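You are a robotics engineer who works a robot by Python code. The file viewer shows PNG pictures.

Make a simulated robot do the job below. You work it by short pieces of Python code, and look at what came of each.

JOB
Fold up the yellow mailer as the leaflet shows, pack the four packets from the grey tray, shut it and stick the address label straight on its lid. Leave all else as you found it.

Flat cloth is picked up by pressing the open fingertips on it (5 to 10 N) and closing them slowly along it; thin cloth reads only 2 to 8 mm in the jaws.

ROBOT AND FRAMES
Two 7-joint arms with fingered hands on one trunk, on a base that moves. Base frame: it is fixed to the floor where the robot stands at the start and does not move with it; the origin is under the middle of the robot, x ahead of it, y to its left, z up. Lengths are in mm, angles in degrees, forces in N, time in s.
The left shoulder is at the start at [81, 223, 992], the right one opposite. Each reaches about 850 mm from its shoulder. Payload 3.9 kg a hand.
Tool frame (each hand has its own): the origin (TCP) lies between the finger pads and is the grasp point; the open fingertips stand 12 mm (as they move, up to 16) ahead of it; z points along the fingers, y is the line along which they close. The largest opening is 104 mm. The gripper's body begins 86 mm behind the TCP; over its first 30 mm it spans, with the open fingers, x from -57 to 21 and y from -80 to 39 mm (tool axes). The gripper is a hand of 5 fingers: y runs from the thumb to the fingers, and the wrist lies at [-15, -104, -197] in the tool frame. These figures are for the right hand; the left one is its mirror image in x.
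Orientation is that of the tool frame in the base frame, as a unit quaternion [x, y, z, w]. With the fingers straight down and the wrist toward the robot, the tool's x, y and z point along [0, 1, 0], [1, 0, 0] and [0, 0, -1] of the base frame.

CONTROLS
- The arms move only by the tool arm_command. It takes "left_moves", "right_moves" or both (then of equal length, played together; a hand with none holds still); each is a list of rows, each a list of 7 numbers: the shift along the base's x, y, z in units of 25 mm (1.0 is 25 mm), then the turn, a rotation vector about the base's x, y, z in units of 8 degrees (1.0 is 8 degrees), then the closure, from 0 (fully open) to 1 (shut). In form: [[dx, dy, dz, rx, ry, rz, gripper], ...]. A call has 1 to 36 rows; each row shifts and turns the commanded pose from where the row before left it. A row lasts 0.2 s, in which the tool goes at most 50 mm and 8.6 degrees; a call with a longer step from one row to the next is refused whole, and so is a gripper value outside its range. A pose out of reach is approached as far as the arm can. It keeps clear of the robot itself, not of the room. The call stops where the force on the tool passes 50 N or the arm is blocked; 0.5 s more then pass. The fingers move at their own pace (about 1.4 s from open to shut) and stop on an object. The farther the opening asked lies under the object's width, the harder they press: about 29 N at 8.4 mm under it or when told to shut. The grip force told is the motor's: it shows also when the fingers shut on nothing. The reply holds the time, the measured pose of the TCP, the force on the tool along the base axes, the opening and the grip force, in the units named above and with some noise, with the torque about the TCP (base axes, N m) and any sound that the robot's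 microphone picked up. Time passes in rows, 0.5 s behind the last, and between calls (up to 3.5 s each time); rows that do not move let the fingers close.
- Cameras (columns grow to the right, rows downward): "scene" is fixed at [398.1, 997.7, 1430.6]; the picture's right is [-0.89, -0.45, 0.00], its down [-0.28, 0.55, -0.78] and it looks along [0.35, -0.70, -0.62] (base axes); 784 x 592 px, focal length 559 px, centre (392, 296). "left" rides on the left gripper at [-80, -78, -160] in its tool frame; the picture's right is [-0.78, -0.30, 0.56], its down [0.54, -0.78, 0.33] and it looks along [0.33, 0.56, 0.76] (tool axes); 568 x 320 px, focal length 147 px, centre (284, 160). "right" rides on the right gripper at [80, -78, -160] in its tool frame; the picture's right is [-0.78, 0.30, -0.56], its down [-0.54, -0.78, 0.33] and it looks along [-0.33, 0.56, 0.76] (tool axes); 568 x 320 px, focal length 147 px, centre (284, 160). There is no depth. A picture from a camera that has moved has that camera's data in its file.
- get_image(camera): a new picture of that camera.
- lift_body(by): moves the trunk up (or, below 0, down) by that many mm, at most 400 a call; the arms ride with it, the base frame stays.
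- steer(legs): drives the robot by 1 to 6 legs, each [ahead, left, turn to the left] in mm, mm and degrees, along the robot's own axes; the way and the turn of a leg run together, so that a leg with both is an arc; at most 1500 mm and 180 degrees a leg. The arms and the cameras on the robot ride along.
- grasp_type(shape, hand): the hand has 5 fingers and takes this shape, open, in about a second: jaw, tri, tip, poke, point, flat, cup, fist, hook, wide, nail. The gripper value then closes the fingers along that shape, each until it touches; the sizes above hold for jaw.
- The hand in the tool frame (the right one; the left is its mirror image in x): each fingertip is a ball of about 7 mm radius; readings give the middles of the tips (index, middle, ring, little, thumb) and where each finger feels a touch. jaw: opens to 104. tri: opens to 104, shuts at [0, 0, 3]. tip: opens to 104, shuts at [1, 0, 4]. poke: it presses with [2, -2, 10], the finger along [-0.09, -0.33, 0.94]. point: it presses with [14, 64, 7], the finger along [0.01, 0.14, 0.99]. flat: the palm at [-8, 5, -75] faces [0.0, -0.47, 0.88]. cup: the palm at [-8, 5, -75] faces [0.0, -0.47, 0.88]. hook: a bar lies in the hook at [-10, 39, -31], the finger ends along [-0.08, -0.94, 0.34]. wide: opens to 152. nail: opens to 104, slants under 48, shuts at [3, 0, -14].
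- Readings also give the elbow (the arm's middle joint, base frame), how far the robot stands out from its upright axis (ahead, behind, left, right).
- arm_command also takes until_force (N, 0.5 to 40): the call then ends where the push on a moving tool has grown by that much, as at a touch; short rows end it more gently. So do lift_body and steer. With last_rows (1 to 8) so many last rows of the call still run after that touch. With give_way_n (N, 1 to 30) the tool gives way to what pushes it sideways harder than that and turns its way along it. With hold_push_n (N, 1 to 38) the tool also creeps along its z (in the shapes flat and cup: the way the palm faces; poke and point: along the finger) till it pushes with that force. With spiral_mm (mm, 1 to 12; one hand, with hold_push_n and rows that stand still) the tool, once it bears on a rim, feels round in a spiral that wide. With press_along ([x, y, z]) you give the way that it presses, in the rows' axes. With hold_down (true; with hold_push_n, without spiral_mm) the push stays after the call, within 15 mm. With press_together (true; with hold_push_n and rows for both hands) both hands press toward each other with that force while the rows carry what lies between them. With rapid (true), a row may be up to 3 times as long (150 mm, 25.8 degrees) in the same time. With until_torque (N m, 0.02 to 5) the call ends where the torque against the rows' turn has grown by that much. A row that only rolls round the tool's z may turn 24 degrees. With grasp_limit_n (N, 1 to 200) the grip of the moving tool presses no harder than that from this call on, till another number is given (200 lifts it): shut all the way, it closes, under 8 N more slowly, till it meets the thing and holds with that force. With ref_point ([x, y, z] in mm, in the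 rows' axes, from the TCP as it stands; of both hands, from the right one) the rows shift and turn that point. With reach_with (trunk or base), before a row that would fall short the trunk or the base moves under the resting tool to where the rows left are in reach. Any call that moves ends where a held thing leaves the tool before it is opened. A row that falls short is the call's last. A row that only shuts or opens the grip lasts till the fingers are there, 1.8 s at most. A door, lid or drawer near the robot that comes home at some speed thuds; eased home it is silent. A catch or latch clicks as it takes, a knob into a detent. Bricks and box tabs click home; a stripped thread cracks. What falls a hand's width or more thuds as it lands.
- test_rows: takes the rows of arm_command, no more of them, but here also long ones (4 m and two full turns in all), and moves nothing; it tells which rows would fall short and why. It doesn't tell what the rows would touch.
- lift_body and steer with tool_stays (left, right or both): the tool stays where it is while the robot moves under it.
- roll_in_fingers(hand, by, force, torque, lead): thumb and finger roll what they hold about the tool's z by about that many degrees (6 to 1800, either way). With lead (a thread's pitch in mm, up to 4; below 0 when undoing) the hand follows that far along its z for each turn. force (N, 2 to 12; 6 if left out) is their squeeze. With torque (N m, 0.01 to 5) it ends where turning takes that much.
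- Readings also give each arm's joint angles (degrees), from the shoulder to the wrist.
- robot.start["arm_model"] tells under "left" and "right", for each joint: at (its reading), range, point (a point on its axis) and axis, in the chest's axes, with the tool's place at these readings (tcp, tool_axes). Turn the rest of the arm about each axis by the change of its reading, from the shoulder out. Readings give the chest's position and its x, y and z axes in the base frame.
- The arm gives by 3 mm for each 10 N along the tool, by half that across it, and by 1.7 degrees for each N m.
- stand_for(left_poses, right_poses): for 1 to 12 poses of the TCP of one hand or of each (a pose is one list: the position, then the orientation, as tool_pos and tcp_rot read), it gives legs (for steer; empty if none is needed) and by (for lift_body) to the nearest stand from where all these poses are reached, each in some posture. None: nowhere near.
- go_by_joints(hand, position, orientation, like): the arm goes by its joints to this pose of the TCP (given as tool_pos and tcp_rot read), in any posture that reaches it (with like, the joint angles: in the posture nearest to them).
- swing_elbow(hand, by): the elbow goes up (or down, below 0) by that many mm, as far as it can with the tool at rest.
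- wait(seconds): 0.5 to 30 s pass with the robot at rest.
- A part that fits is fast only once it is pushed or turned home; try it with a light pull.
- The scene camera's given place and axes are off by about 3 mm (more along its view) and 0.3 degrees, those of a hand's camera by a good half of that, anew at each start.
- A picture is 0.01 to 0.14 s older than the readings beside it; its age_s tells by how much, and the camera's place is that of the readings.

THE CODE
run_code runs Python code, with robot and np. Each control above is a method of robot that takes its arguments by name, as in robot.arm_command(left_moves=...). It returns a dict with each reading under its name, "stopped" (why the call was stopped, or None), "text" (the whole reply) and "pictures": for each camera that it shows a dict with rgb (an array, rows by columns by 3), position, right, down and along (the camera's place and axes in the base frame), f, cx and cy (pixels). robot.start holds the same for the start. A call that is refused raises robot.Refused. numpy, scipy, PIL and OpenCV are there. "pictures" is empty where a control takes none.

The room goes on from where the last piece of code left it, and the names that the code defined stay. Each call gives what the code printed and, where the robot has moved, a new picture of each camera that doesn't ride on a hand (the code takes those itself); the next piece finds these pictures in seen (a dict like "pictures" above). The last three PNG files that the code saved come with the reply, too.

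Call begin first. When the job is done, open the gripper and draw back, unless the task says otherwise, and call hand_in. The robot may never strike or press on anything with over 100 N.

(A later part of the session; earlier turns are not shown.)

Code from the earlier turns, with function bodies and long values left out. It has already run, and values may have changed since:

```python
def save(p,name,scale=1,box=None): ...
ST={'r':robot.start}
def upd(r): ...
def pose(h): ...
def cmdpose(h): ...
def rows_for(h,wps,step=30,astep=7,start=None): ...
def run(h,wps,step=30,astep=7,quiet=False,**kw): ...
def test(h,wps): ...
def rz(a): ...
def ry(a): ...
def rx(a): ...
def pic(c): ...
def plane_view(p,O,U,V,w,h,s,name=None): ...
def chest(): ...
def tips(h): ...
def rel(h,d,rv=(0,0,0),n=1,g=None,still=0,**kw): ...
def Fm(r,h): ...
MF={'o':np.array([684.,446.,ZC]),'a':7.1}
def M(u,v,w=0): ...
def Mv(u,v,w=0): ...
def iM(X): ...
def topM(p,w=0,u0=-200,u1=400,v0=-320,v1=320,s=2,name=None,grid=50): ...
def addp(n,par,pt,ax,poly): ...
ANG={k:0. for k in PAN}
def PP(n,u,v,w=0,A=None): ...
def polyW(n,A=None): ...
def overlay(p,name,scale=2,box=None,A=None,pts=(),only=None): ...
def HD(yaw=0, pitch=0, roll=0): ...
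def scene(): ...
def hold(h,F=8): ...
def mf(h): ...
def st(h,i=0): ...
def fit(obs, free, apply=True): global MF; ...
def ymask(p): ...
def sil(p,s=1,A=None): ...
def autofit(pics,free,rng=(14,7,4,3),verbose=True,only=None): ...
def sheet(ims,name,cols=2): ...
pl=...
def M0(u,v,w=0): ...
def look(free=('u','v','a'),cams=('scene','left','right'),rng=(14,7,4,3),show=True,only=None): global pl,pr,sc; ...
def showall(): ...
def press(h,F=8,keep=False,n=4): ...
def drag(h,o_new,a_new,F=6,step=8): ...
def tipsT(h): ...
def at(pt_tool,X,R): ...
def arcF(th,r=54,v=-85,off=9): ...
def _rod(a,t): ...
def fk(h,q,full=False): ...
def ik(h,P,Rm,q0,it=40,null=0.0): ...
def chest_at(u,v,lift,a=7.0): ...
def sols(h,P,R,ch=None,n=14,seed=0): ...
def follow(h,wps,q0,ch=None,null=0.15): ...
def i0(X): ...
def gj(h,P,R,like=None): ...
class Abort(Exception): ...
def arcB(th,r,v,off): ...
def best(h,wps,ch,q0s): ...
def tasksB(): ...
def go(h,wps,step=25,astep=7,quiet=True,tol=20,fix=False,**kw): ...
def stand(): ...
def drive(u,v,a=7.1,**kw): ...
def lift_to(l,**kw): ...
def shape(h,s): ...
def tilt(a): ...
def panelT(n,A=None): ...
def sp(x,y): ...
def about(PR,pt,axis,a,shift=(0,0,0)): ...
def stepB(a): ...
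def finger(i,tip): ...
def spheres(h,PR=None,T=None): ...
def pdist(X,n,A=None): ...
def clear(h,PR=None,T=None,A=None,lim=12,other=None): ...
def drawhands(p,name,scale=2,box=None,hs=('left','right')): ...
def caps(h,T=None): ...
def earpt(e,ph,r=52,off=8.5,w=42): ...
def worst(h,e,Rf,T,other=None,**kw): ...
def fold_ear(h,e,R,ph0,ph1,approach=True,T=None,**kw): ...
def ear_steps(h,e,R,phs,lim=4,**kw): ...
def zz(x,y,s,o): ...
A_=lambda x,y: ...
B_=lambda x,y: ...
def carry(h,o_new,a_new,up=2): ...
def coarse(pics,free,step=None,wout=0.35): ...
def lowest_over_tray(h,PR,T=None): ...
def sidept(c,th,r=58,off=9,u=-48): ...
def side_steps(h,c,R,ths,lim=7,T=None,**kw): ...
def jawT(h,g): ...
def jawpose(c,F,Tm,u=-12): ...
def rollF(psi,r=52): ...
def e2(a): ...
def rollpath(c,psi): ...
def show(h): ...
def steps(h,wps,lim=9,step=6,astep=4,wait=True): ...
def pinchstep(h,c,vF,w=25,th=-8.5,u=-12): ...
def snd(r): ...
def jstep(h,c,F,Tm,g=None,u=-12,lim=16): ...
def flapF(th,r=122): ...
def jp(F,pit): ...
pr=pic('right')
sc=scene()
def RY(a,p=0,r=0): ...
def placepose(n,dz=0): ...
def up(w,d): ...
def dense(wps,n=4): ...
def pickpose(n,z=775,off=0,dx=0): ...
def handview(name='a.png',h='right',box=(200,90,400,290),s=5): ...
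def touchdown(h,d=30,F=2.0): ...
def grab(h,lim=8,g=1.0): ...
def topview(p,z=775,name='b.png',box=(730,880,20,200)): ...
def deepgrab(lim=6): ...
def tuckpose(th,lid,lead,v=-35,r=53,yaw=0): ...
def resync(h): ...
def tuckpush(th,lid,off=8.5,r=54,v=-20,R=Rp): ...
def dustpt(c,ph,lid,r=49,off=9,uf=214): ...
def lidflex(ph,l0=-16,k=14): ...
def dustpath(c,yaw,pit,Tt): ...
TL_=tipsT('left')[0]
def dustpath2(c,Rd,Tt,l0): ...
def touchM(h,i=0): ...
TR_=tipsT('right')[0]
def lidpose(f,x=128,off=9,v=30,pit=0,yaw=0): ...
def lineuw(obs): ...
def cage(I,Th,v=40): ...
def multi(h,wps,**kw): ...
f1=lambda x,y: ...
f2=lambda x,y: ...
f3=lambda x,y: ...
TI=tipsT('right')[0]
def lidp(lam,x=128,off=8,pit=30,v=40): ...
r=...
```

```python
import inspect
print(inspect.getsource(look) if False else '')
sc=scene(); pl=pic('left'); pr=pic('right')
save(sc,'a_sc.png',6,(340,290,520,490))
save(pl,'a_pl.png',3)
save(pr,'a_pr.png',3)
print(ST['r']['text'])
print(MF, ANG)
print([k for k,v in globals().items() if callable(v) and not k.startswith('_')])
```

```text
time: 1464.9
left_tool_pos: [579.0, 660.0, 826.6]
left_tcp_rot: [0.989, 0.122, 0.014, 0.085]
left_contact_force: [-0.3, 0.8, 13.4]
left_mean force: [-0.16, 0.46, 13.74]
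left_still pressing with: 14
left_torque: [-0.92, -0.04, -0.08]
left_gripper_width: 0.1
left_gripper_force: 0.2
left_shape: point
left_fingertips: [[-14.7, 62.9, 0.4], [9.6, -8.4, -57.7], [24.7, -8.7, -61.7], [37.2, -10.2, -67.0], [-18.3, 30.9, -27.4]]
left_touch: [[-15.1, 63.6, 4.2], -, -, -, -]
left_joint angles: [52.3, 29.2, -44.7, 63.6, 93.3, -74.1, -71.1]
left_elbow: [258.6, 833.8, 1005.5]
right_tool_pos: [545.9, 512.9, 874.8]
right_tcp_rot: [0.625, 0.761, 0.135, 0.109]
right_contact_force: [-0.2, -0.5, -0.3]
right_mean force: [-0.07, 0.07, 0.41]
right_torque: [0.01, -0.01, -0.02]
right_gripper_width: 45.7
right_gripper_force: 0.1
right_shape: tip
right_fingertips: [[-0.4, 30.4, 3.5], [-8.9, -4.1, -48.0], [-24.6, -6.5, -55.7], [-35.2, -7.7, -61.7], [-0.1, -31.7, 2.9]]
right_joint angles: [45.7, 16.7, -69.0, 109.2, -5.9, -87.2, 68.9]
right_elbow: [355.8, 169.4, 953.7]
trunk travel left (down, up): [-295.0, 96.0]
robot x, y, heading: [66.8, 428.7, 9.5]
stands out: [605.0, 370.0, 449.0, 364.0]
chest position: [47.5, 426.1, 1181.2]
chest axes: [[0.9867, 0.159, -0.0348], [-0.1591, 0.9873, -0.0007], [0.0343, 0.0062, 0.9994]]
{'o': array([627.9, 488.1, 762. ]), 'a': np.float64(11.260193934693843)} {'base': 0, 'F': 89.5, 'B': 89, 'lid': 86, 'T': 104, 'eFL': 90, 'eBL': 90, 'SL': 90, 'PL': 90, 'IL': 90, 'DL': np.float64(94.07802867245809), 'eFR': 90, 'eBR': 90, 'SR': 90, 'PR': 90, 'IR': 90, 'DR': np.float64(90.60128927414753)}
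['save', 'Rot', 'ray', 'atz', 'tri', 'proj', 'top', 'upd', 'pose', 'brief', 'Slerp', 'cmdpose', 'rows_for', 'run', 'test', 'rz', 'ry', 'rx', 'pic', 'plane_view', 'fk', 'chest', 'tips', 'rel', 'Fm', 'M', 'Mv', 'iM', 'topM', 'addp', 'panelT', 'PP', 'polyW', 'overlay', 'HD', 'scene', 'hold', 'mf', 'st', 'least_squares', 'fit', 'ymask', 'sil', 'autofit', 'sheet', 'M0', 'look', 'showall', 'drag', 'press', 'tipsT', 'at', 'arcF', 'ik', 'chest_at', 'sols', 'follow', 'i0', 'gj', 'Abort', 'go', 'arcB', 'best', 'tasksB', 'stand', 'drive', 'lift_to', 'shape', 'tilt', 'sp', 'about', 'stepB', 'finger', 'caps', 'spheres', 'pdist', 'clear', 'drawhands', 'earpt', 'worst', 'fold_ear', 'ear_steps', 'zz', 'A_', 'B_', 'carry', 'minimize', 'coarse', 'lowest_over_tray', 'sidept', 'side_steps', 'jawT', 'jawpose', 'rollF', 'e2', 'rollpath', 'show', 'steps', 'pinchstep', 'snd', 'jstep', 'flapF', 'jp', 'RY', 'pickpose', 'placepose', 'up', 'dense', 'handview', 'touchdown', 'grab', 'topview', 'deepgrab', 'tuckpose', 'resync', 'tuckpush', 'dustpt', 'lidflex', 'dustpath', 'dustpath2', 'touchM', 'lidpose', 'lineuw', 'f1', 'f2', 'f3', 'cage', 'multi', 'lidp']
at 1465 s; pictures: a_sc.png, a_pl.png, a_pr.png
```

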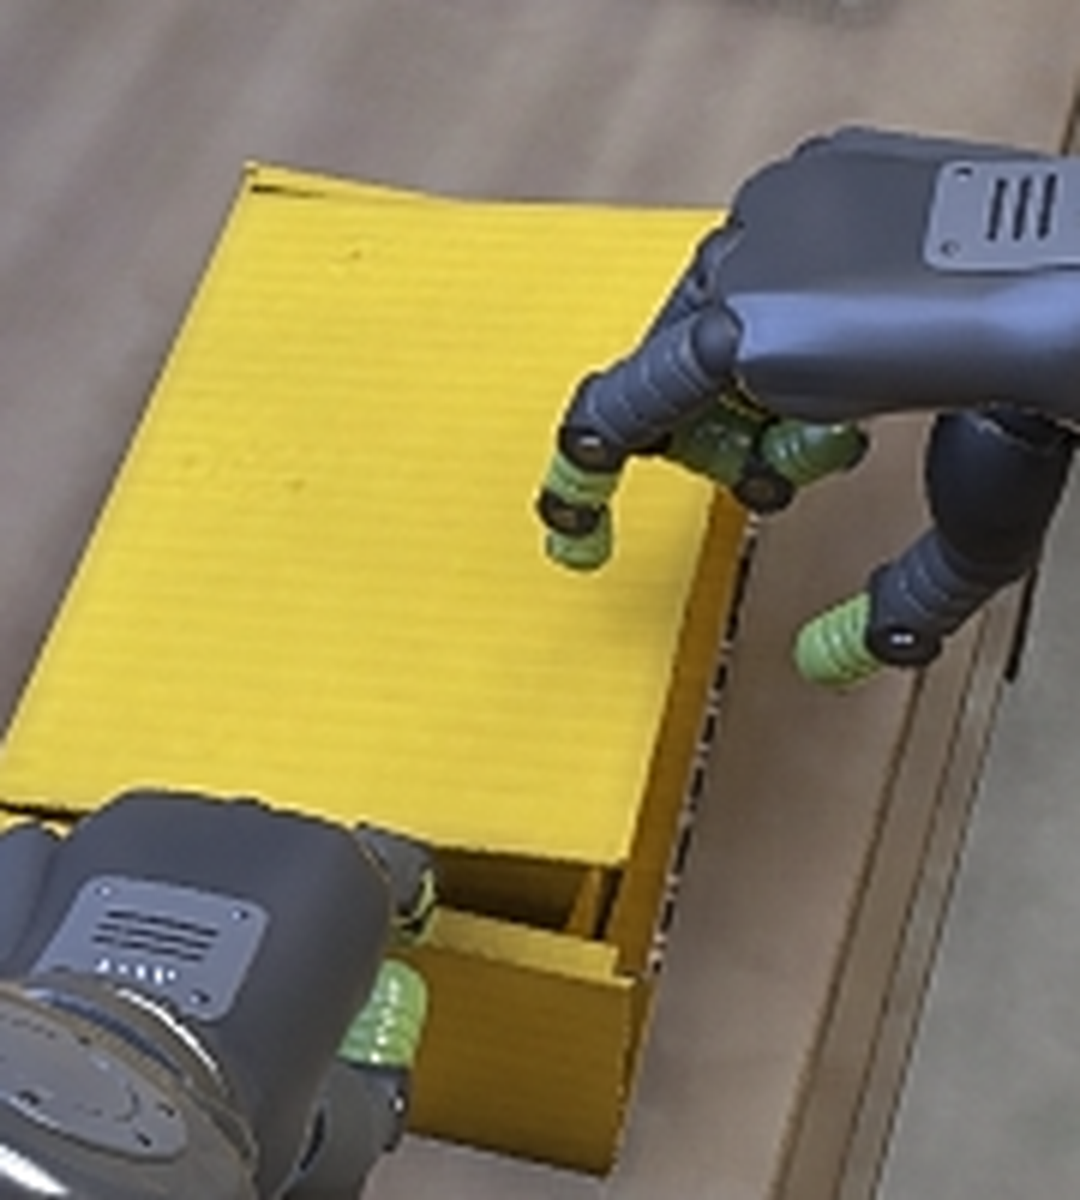

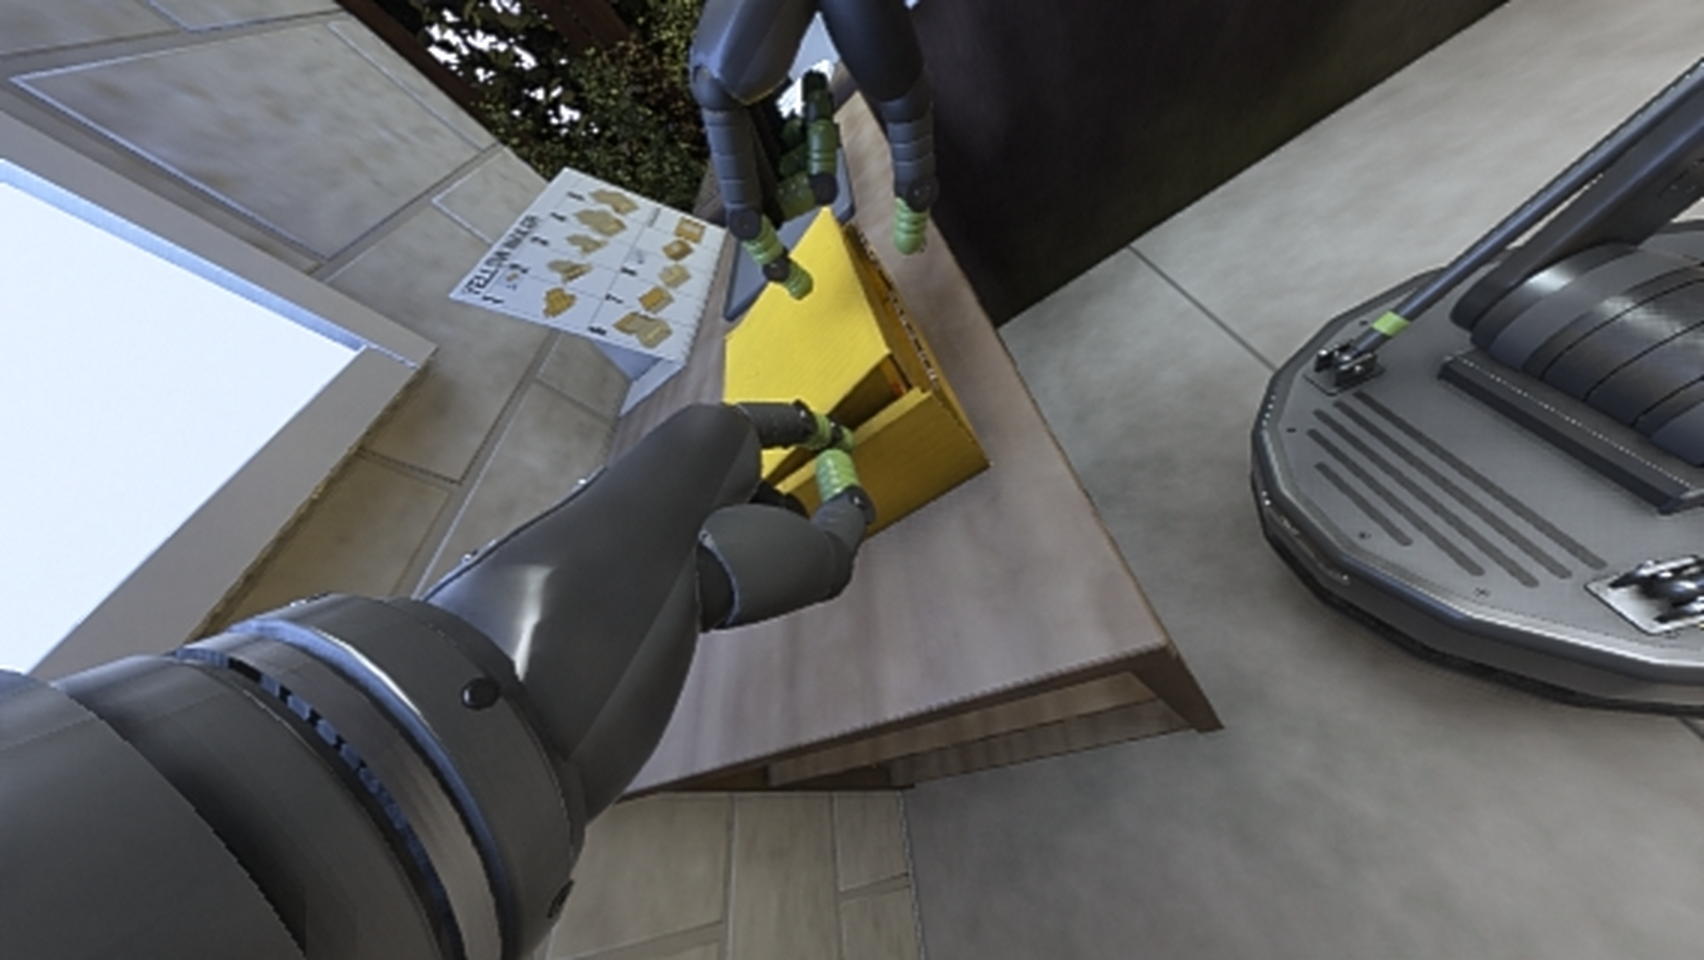

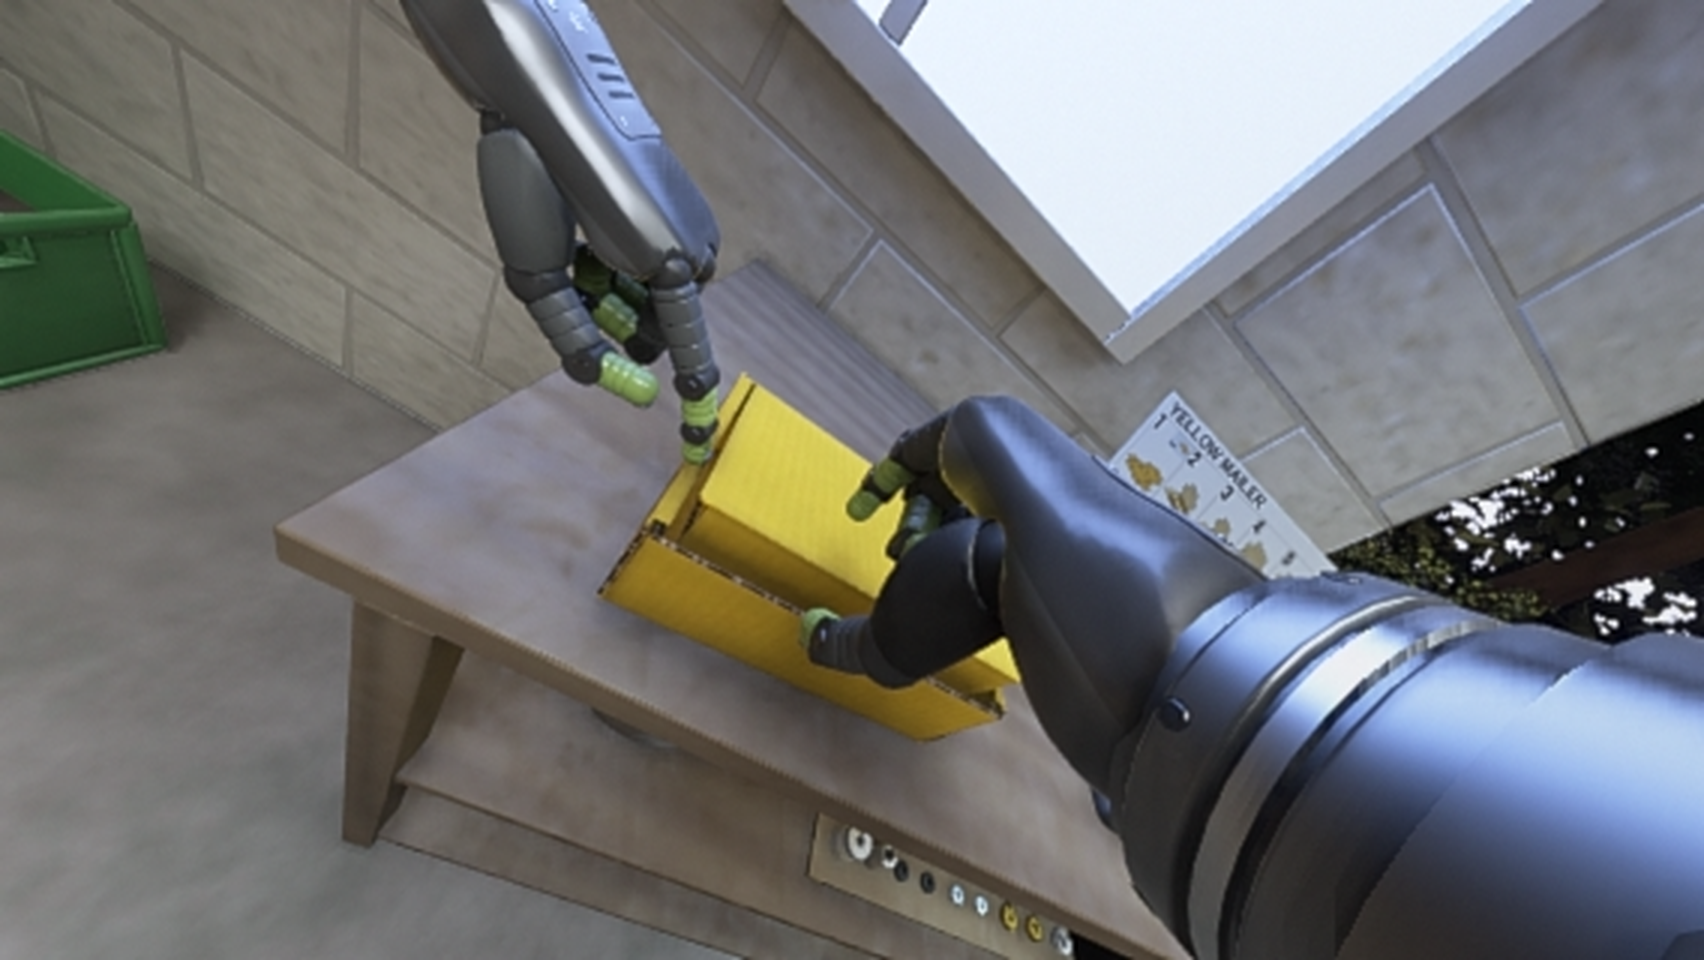

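```python
def lidang(e): return np.degrees(np.arctan2(e[1]-73,75-e[0]))
e,res=lineuw([f1(628,862),f2(2*889-6*220,2*352-6*40),f3((703/3-170)*5,(498/3-110)*5)]);print('edge',e,res,lidang(e))
r=upd(robot.wait(seconds=5));F0=mf('right');print('free',F0)
for lam in (10,6,3,0,-3):
    go('right',[lidp(lam,pit=20)],step=4);upd(robot.wait(seconds=3));print(lam,iM(tips('right')[0]).round(1),(mf('right')-F0).round(2),touchM('right'))
for i in range(4):
    upd(robot.wait(seconds=30));print(i,iM(tips('right')[0]).round(1),(mf('right')-F0).round(2))
```

```text
edge [-69.7  99.8] [-1.   1.3 -0.4] 10.492894908827463
free [-0.1 -0.  -0. ]
10 [-48.2  38.2 106.8] [ 0.1  0.1 -0.1] None
6 [-51.9  39.3  94.7] [-0.1 -0.1  0.3] None
3 [-50.6  38.2  88.2] [0.1 0.2 0.6] [-47.8  39.   81.4]
0 [-54.8  40.5  81.6] [0.1 0.1 0.6] [-51.2  42.5  74.3]
-3 [-53.7  38.8  74.4] [-0.1 -0.1  0.7] [-49.4  42.3  67.6]
0 [-54.9  39.4  73.9] [-0.   0.   0.7]
1 [-54.5  38.1  73.5] [-0.   0.1  0.7]
2 [-53.9  39.   74.1] [-0.   0.1  0.6]
3 [-53.7  39.   74. ] [0.  0.1 0.6]
at 1610 s; pictures: scene
```

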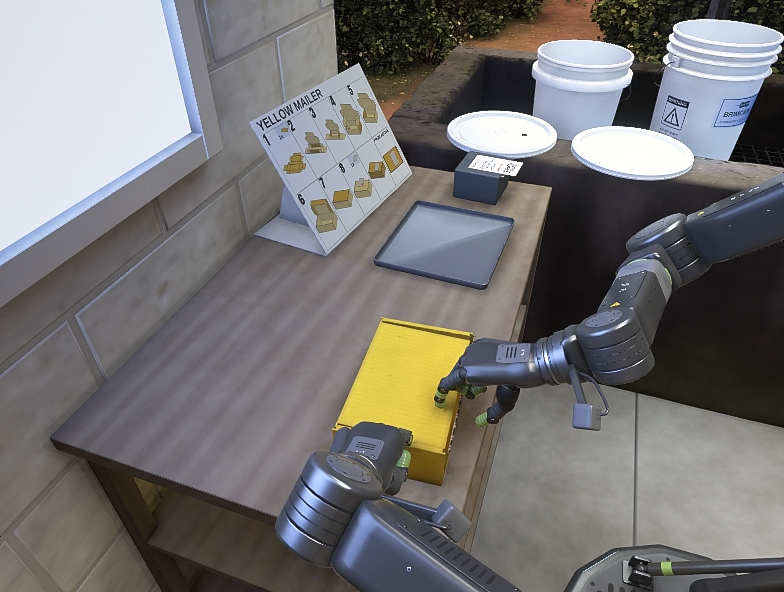

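```python
for lam in (-1.5,0,2,4,6,8,10,14):
    go('right',[lidp(lam,pit=20)],step=3);upd(robot.wait(seconds=4));print(lam,iM(tips('right')[0]).round(1),(mf('right')-F0).round(2),touchM('right'))
upd(robot.wait(seconds=10))
look(None,show=False)
save(sc,'a_sc.png',6,(340,290,520,490));save(pl,'a_pl.png',6,(220,40,360,200));save(pr,'a_pr.png',5,(170,110,370,280))
```

```text
-1.5 [-51.9  40.1  77. ] [-0.1  0.   0.6] [-48.5  42.4  71.4]
0 [-52.3  38.6  80.7] [-0.1  0.1  0.4] None
2 [-53.   39.5  88.1] [0.1 0.2 0.4] None
4 [-53.4  39.   88.6] [0.2 0.  0.4] None
6 [-51.1  39.   94.4] [ 0.  -0.1  0.3] None
8 [-49.7  38.1  98.7] [ 0.2 -0.1  0.1] None
10 [-49.5  39.7 104.4] [ 0.1  0.1 -0.1] None
14 [-46.   39.7 111. ] [ 0.  -0.   0.2] None
at 1659 s; pictures: scene, a_sc.png, a_pl.png, a_pr.png
```

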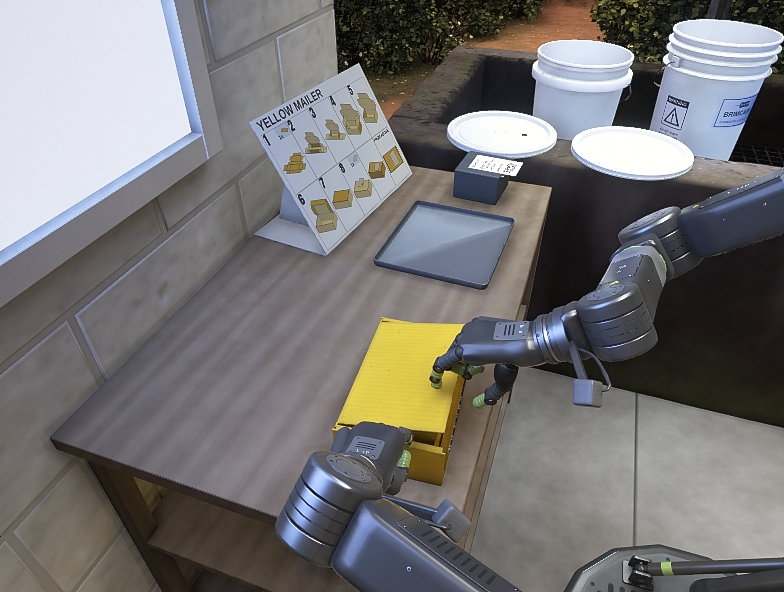

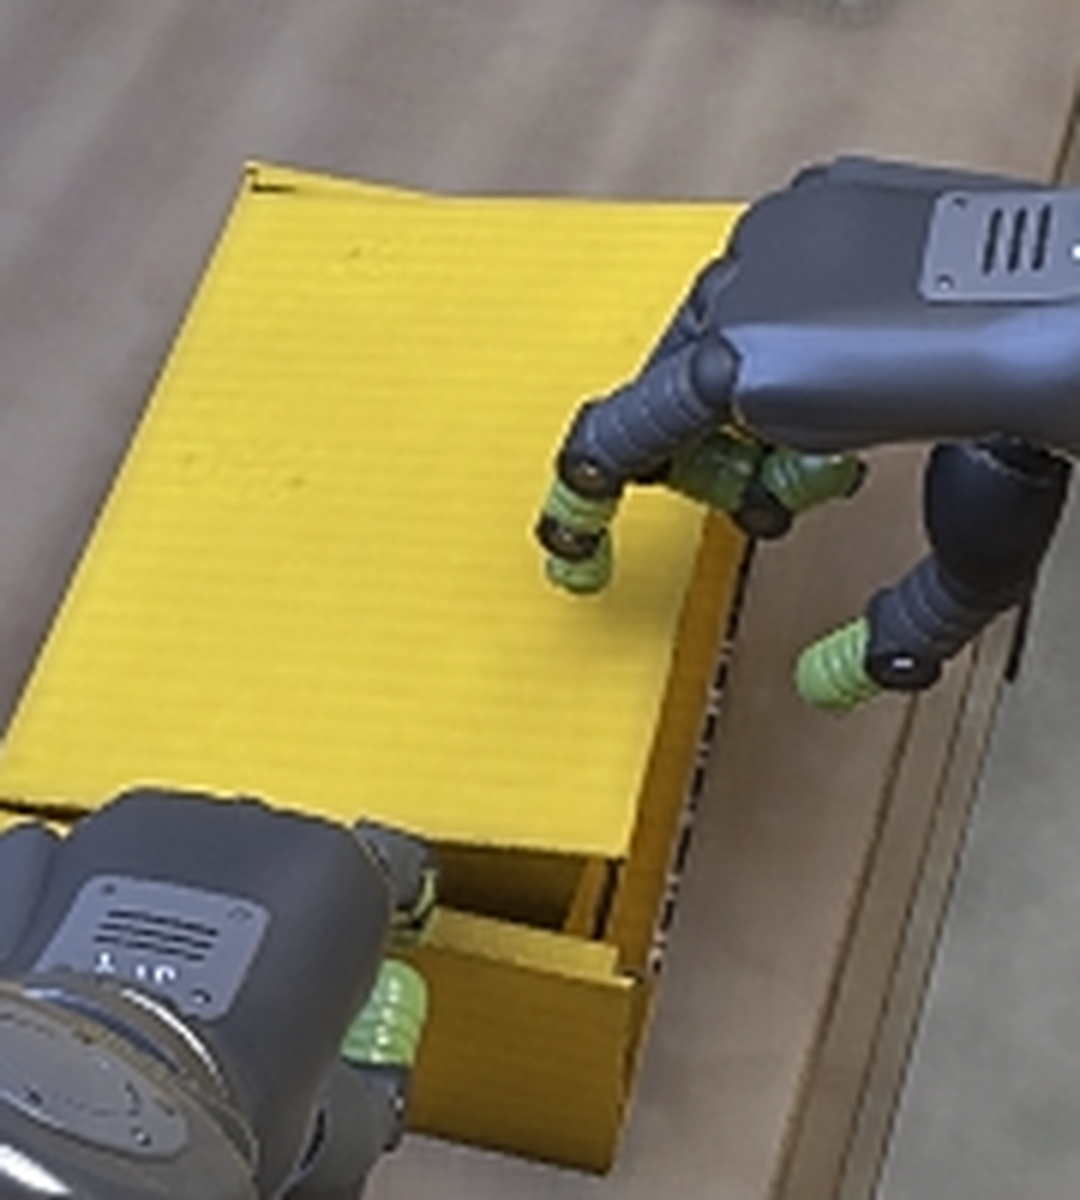

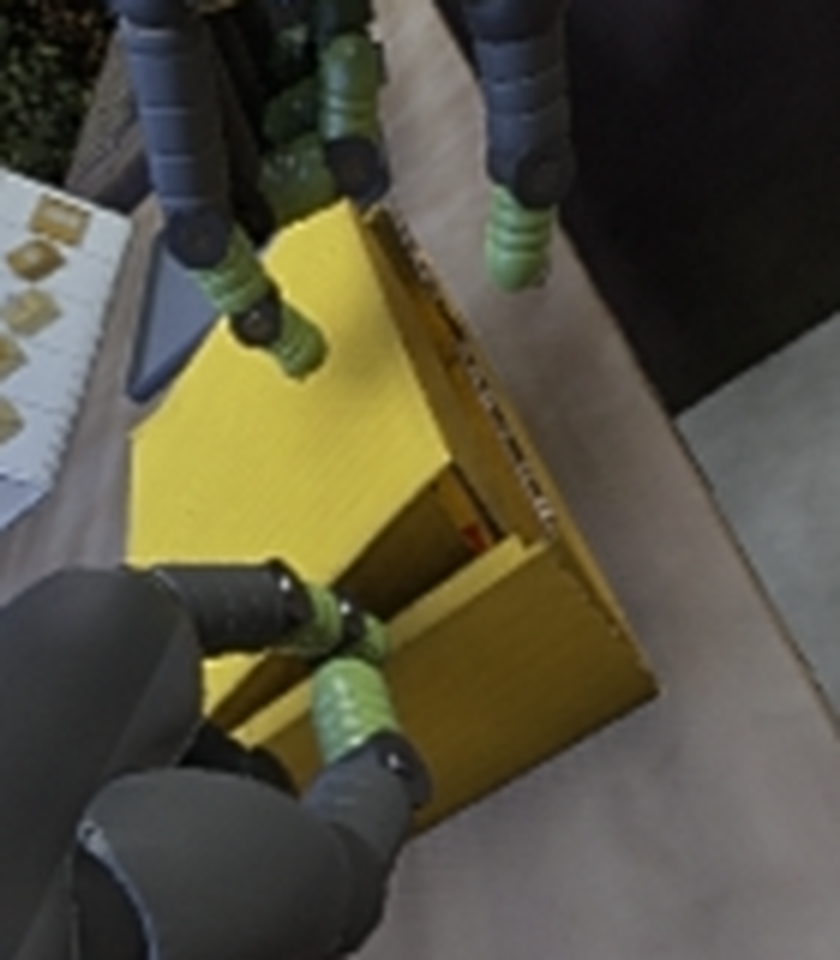

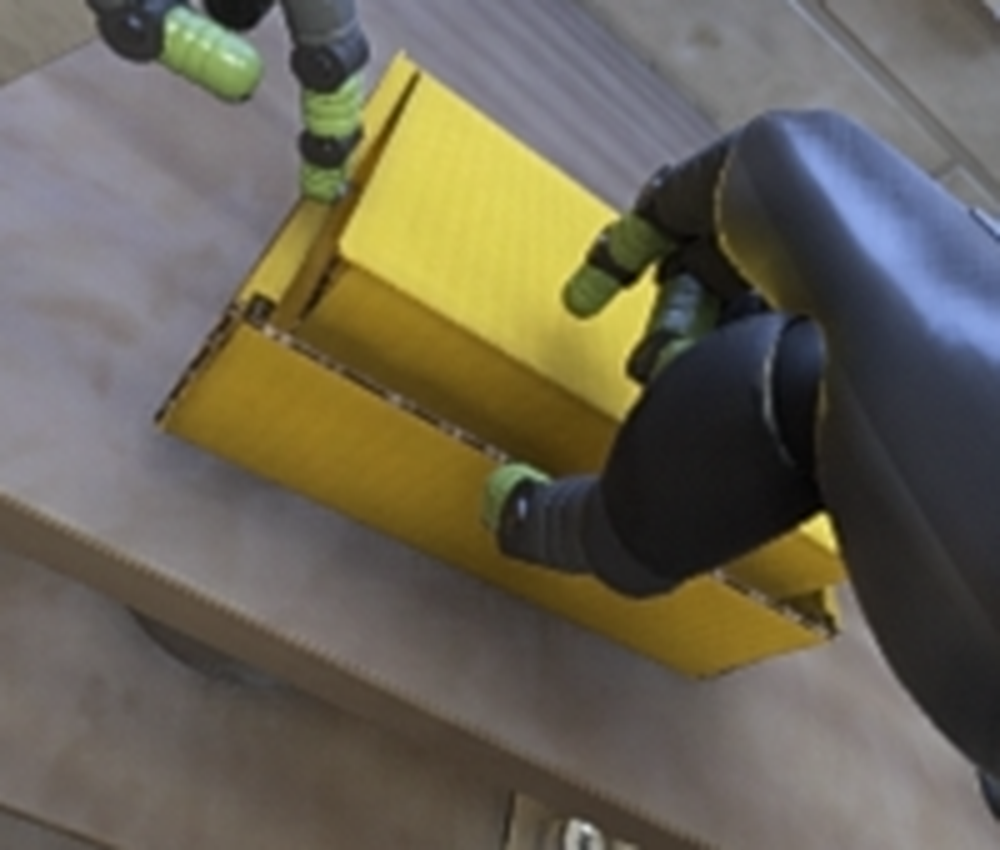

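```python
print(TL_,TR_)
go('right',[lidp(14,pit=20)[0:2] and (lidp(14,pit=20)[0]+Mv(-45,-10,45),HD(0,25))],step=15)
shape('right','point');print(tipsT('right'))
HU,HW,LL=75,73,147.5
def LP(lam,x,n,v):
    t=np.radians(lam);return M(HU-x*np.cos(t)+n*np.sin(t),v,HW+x*np.sin(t)+n*np.cos(t))
TR_=tipsT('right')[0].copy()
def openp(lam,x=154,n=-7,v=45): return at(TR_,LP(lam,x,n,v),HD(12,np.interp(lam,[10,105],[45,15])))
W=[openp(11,x=172)]+[openp(l) for l in (11,25,40,55,70,85,103)]
print(test('right',W))
Tp=tipsT('right')
for l,w in zip((11,11,25,40,55,70,85,103),W):
    print(l,clear('right',w,Tp,{'lid':90-l+1},lim=10,other=spheres('left')))
```

```text
[-13.8  62.4  -0.3] [13.3 62.   0.2]
[[ 14.3  64.3  -0.1]
 [ -9.9  -5.9 -55.1]
 [-24.9  -9.6 -60. ]
 [-38.1 -10.8 -60.7]
 [ 18.6  32.5 -26.7]]
every row is in reach
right fingertips at the last pose, as now bent (base frame): [[720.0, 553.0, 988.0], [653.0, 498.0, 1022.0], [655.0, 482.0, 1026.0], [659.0, 471.0, 1026.0], [684.0, 542.0, 1005.0]]
11 {'hands:t0/t0': 87}
11 {'T:t0': 1, 'lid:t0': 3, 'hands:t0/t0': 75}
25 {'T:t0': 1, 'lid:t0': 4, 'hands:t0/f0': 80}
40 {'T:t0': 2, 'lid:t0': 4, 'hands:t0/f0': 88}
55 {'T:t0': 2, 'lid:t0': 4, 'hands:t0/f0': 101}
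70 {'T:t0': 2, 'lid:t0': 4, 'hands:thumb/f0': 116}
85 {'T:t0': 2, 'lid:t0': 4, 'hands:thumb/f0': 125}
103 {'T:t0': 2, 'lid:t0': 5, 'T:thumb': 9, 'hands:thumb/palm': 129}
at 1662 s; pictures: scene
```

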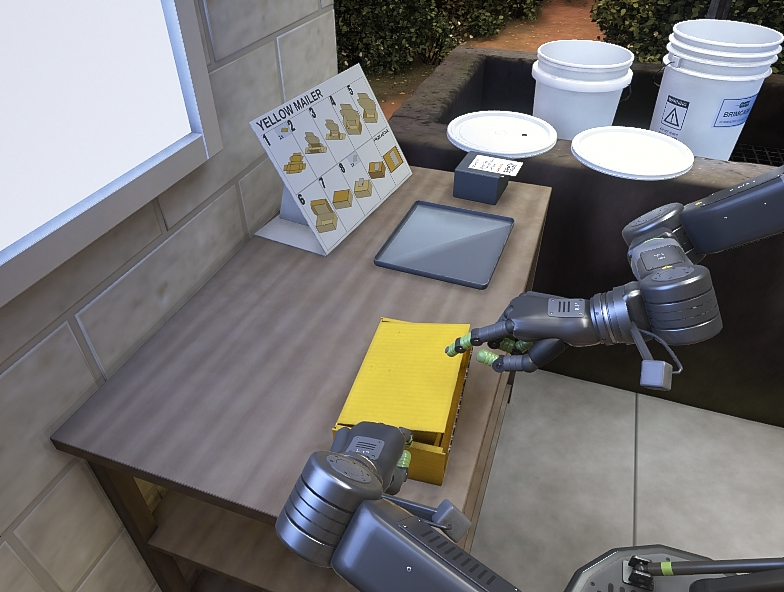

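```python
go('right',[up(openp(11,x=174),35),openp(11,x=172,n=-8)],step=15,fix=True)
upd(robot.wait(seconds=2));F0=mf('right');show('right')
r=run('right',[openp(11,x=148,n=-8)],step=1.5,until_force=1.5,quiet=True);print(r['stopped'])
upd(robot.wait(seconds=2));show('right');print(touchM('right'),iM(tips('right')[0]))
look(None,show=False)
save(sc,'a_sc.png',6,(340,290,520,490));save(pl,'a_pl.png',6,(220,40,360,200))
```

```text
idx [-96.  46.  98.] ring [-182.  -13.   93.] th [-138.   41.   94.] F [-0.1 -0.2 -0.1] touch [] [] 
stopped in row 15 (right hand): the force on the tool changed by as much as was asked; the commanded pose now lies on the row's line, as far along as the tool got
idx [-78.  45.  95.] ring [-164.  -14.   89.] th [-120.   40.   90.] F [-0.   0.1  0.1] touch [] [] 
None [-78.2  45.2  95. ]
at 1672 s; pictures: scene, a_sc.png, a_pl.png
```

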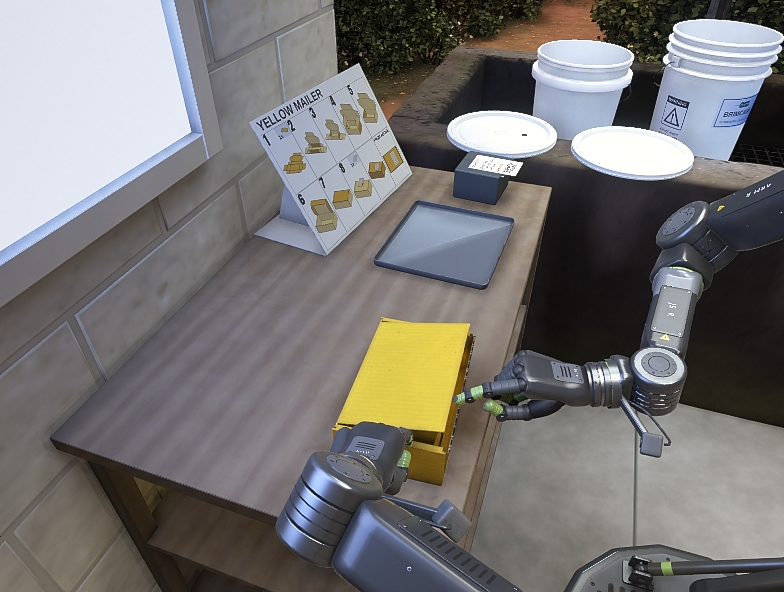

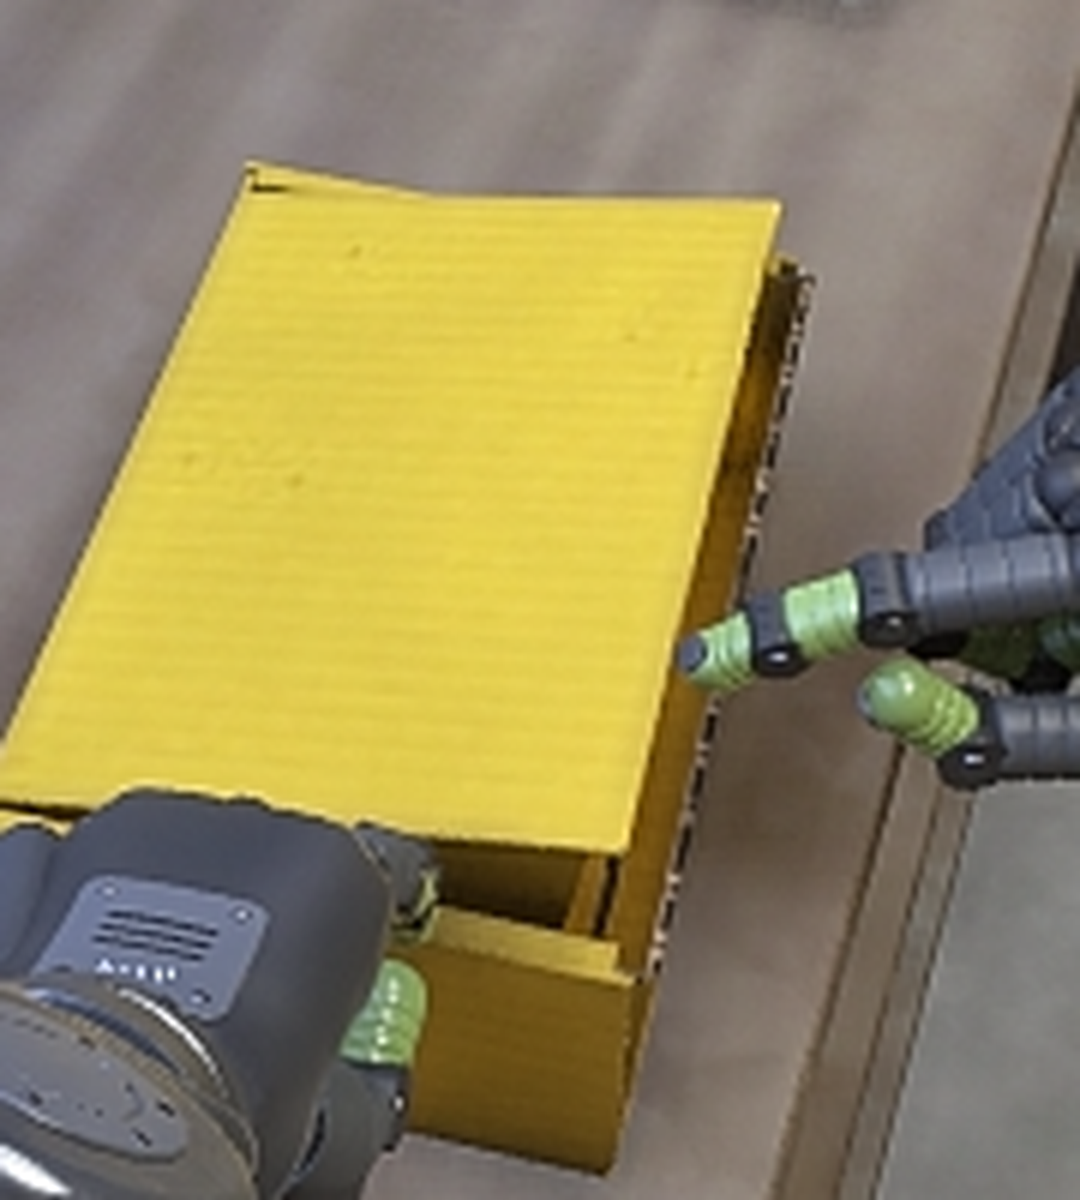

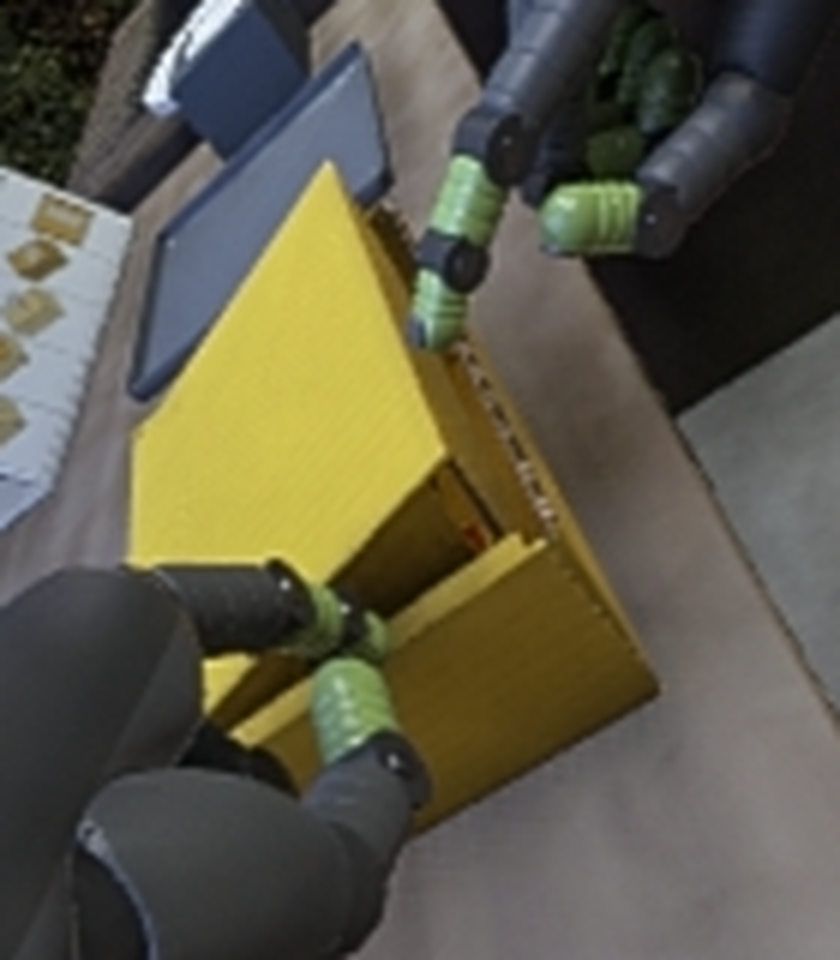

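```python
def lamtip(h='right'):
    t=iM(tips(h)[0]);return round(float(np.degrees(np.arctan2(t[2]-HW,HU-t[0]))),1),round(float(np.hypot(t[2]-HW,HU-t[0])),1)
def arcopen(l0,l1,F=3,pre=0):
    n=max(2,int(abs(l1-l0)/1.5));ls=np.linspace(l0,l1,n+1);W=[openp(l,x=153.5) for l in ls]
    rows=[[0,0,0,0,0,0,0.]]*pre+[[float(x) for x in [*((b[0]-a[0])/25),*((b[1]*a[1].inv()).as_rotvec(degrees=True)/8),0]] for a,b in zip(W[:-1],W[1:])]
    t=np.radians((l0+l1)/2);d=Mv(np.cos(t),0,-np.sin(t))
    r=upd(robot.arm_command(right_moves=rows+[[0,0,0,0,0,0,0.]]*2,hold_push_n=F,press_along=[float(x) for x in d]));print(l1,r['stopped'],lamtip(),mf('right').round(1),touchM('right'))
print(Mv(1,0,1))
arcopen(12,24,pre=5)
if lamtip()[1]>149: arcopen(24,38)
look(None,show=False)
save(sc,'a_sc.png',6,(340,270,520,490));save(pl,'a_pl.png',6,(220,20,360,200))
```

```text
[1.  0.2 1. ]
24 None (20.4, 150.2) [-2.   0.3  0.3] [-55.6  43.2 125.3]
38 None (34.3, 143.7) [-2.2 -0.   0.8] [-33.3  42.  155.2]
at 1678 s; pictures: scene, a_sc.png, a_pl.png
```

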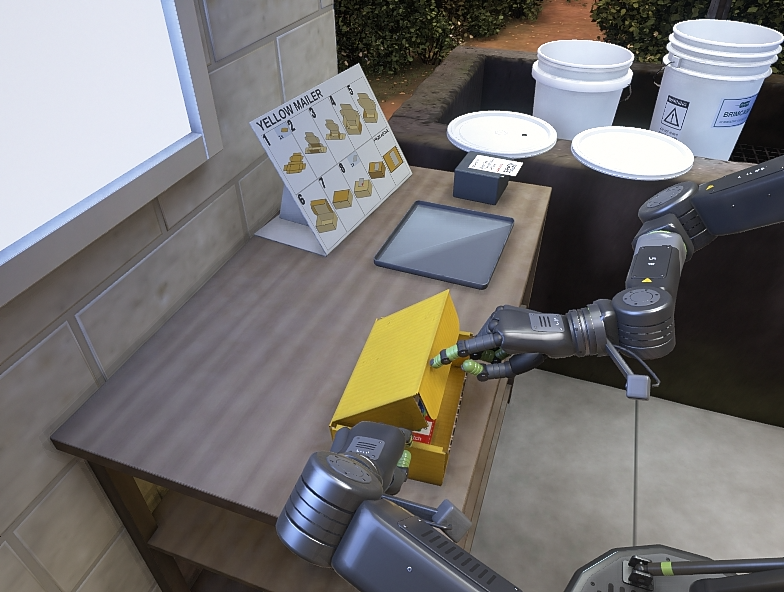

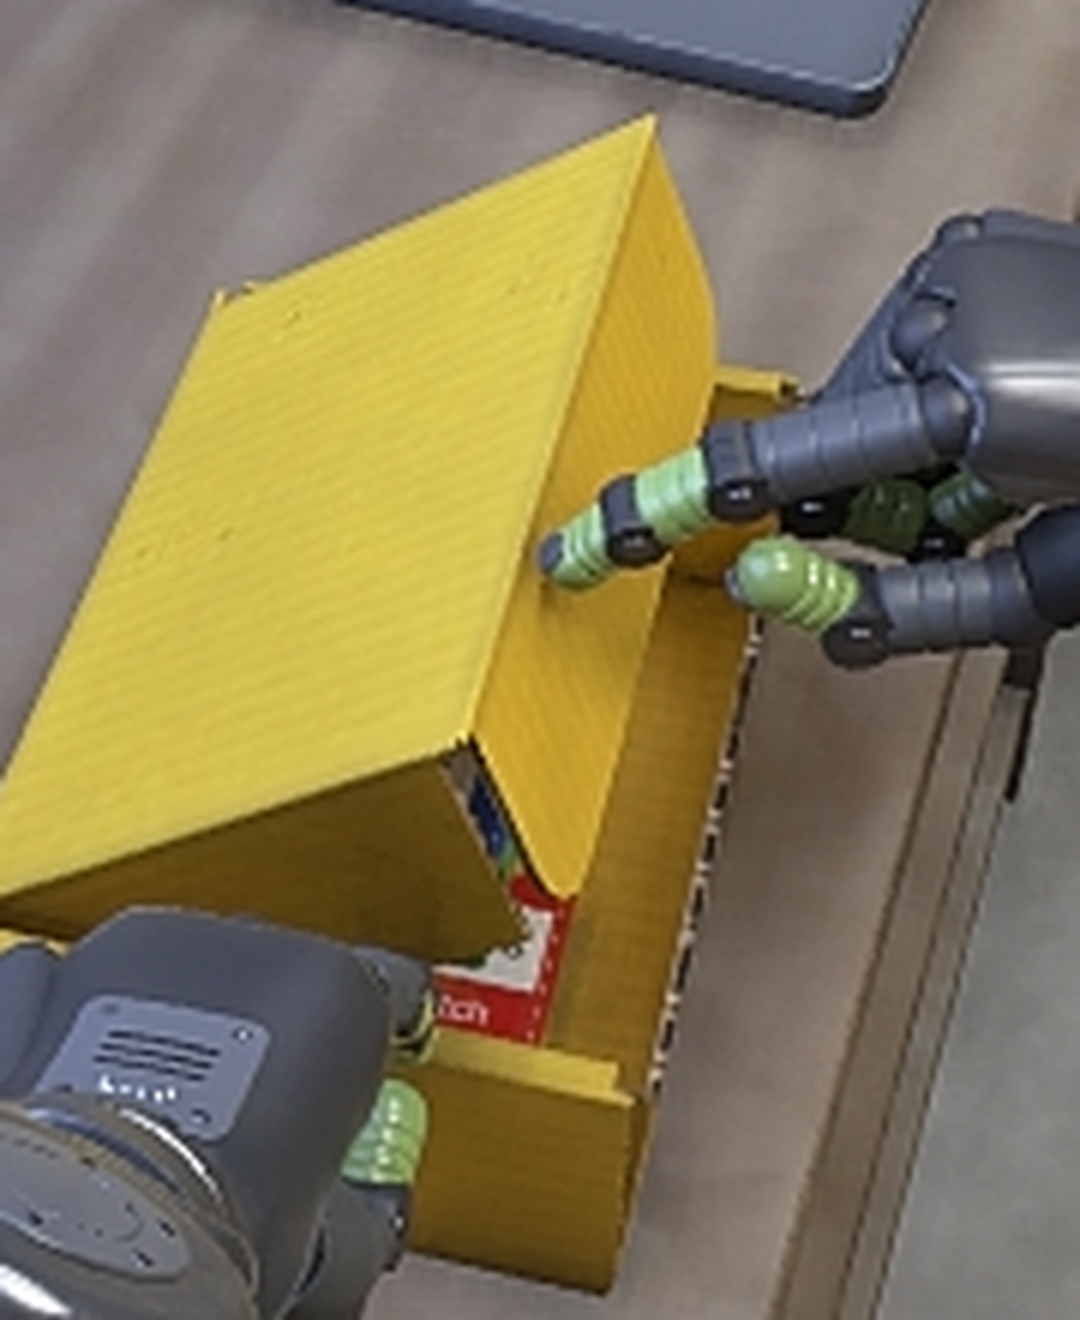

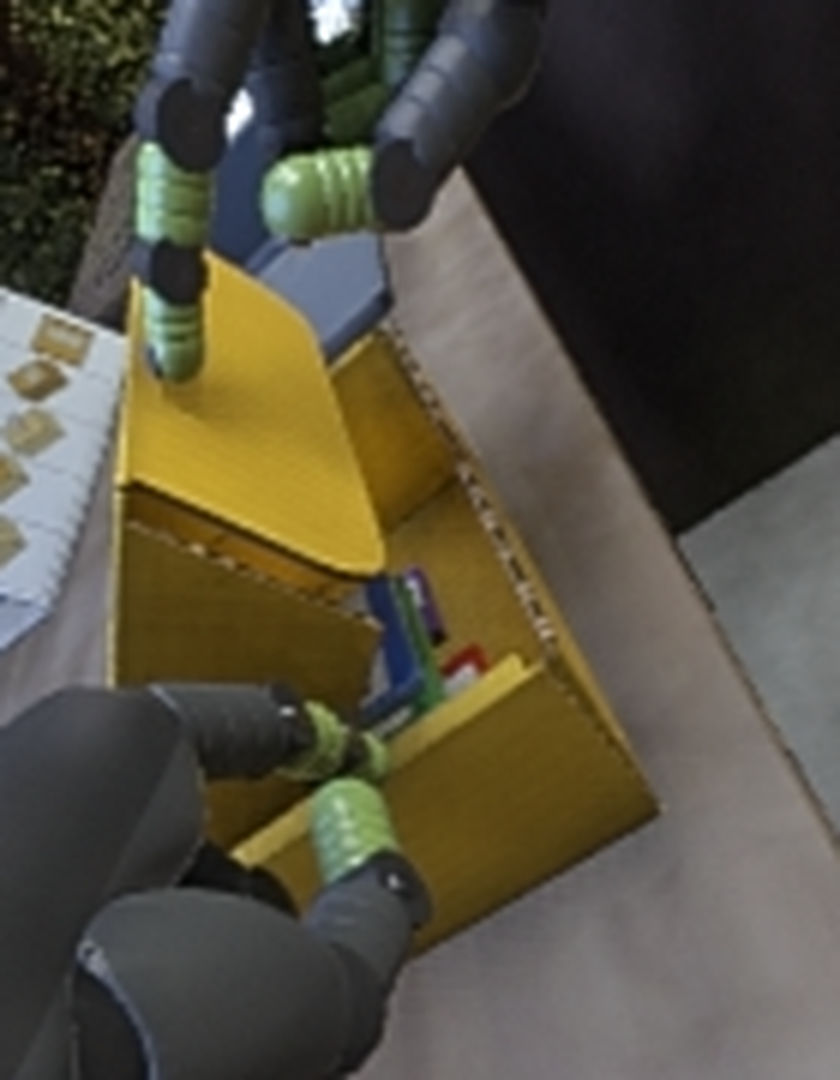

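```python
def polar(l,r,v=45): return at(TR_,LP(l,r,0,v),HD(12,np.interp(l,[7,102],[45,15])))
for l0,l1 in ((34.3,50),(50,65),(65,80),(80,93)):
    go('right',[polar(l,143.3) for l in np.linspace(l0,l1,7)[1:]],step=5);upd(robot.wait(seconds=1));print(lamtip(),mf('right').round(1),touchM('right'))
    if np.linalg.norm(mf('right'))<0.6: print('lost');break
look(None,show=False)
save(sc,'a_sc.png',5,(300,240,520,490));save(pl,'a_pl.png',4,(180,0,380,220))
```

```text
(49.3, 143.9) [ 0.2  0.1 -0.1] None
lost
at 1682 s; pictures: scene, a_sc.png, a_pl.png
```

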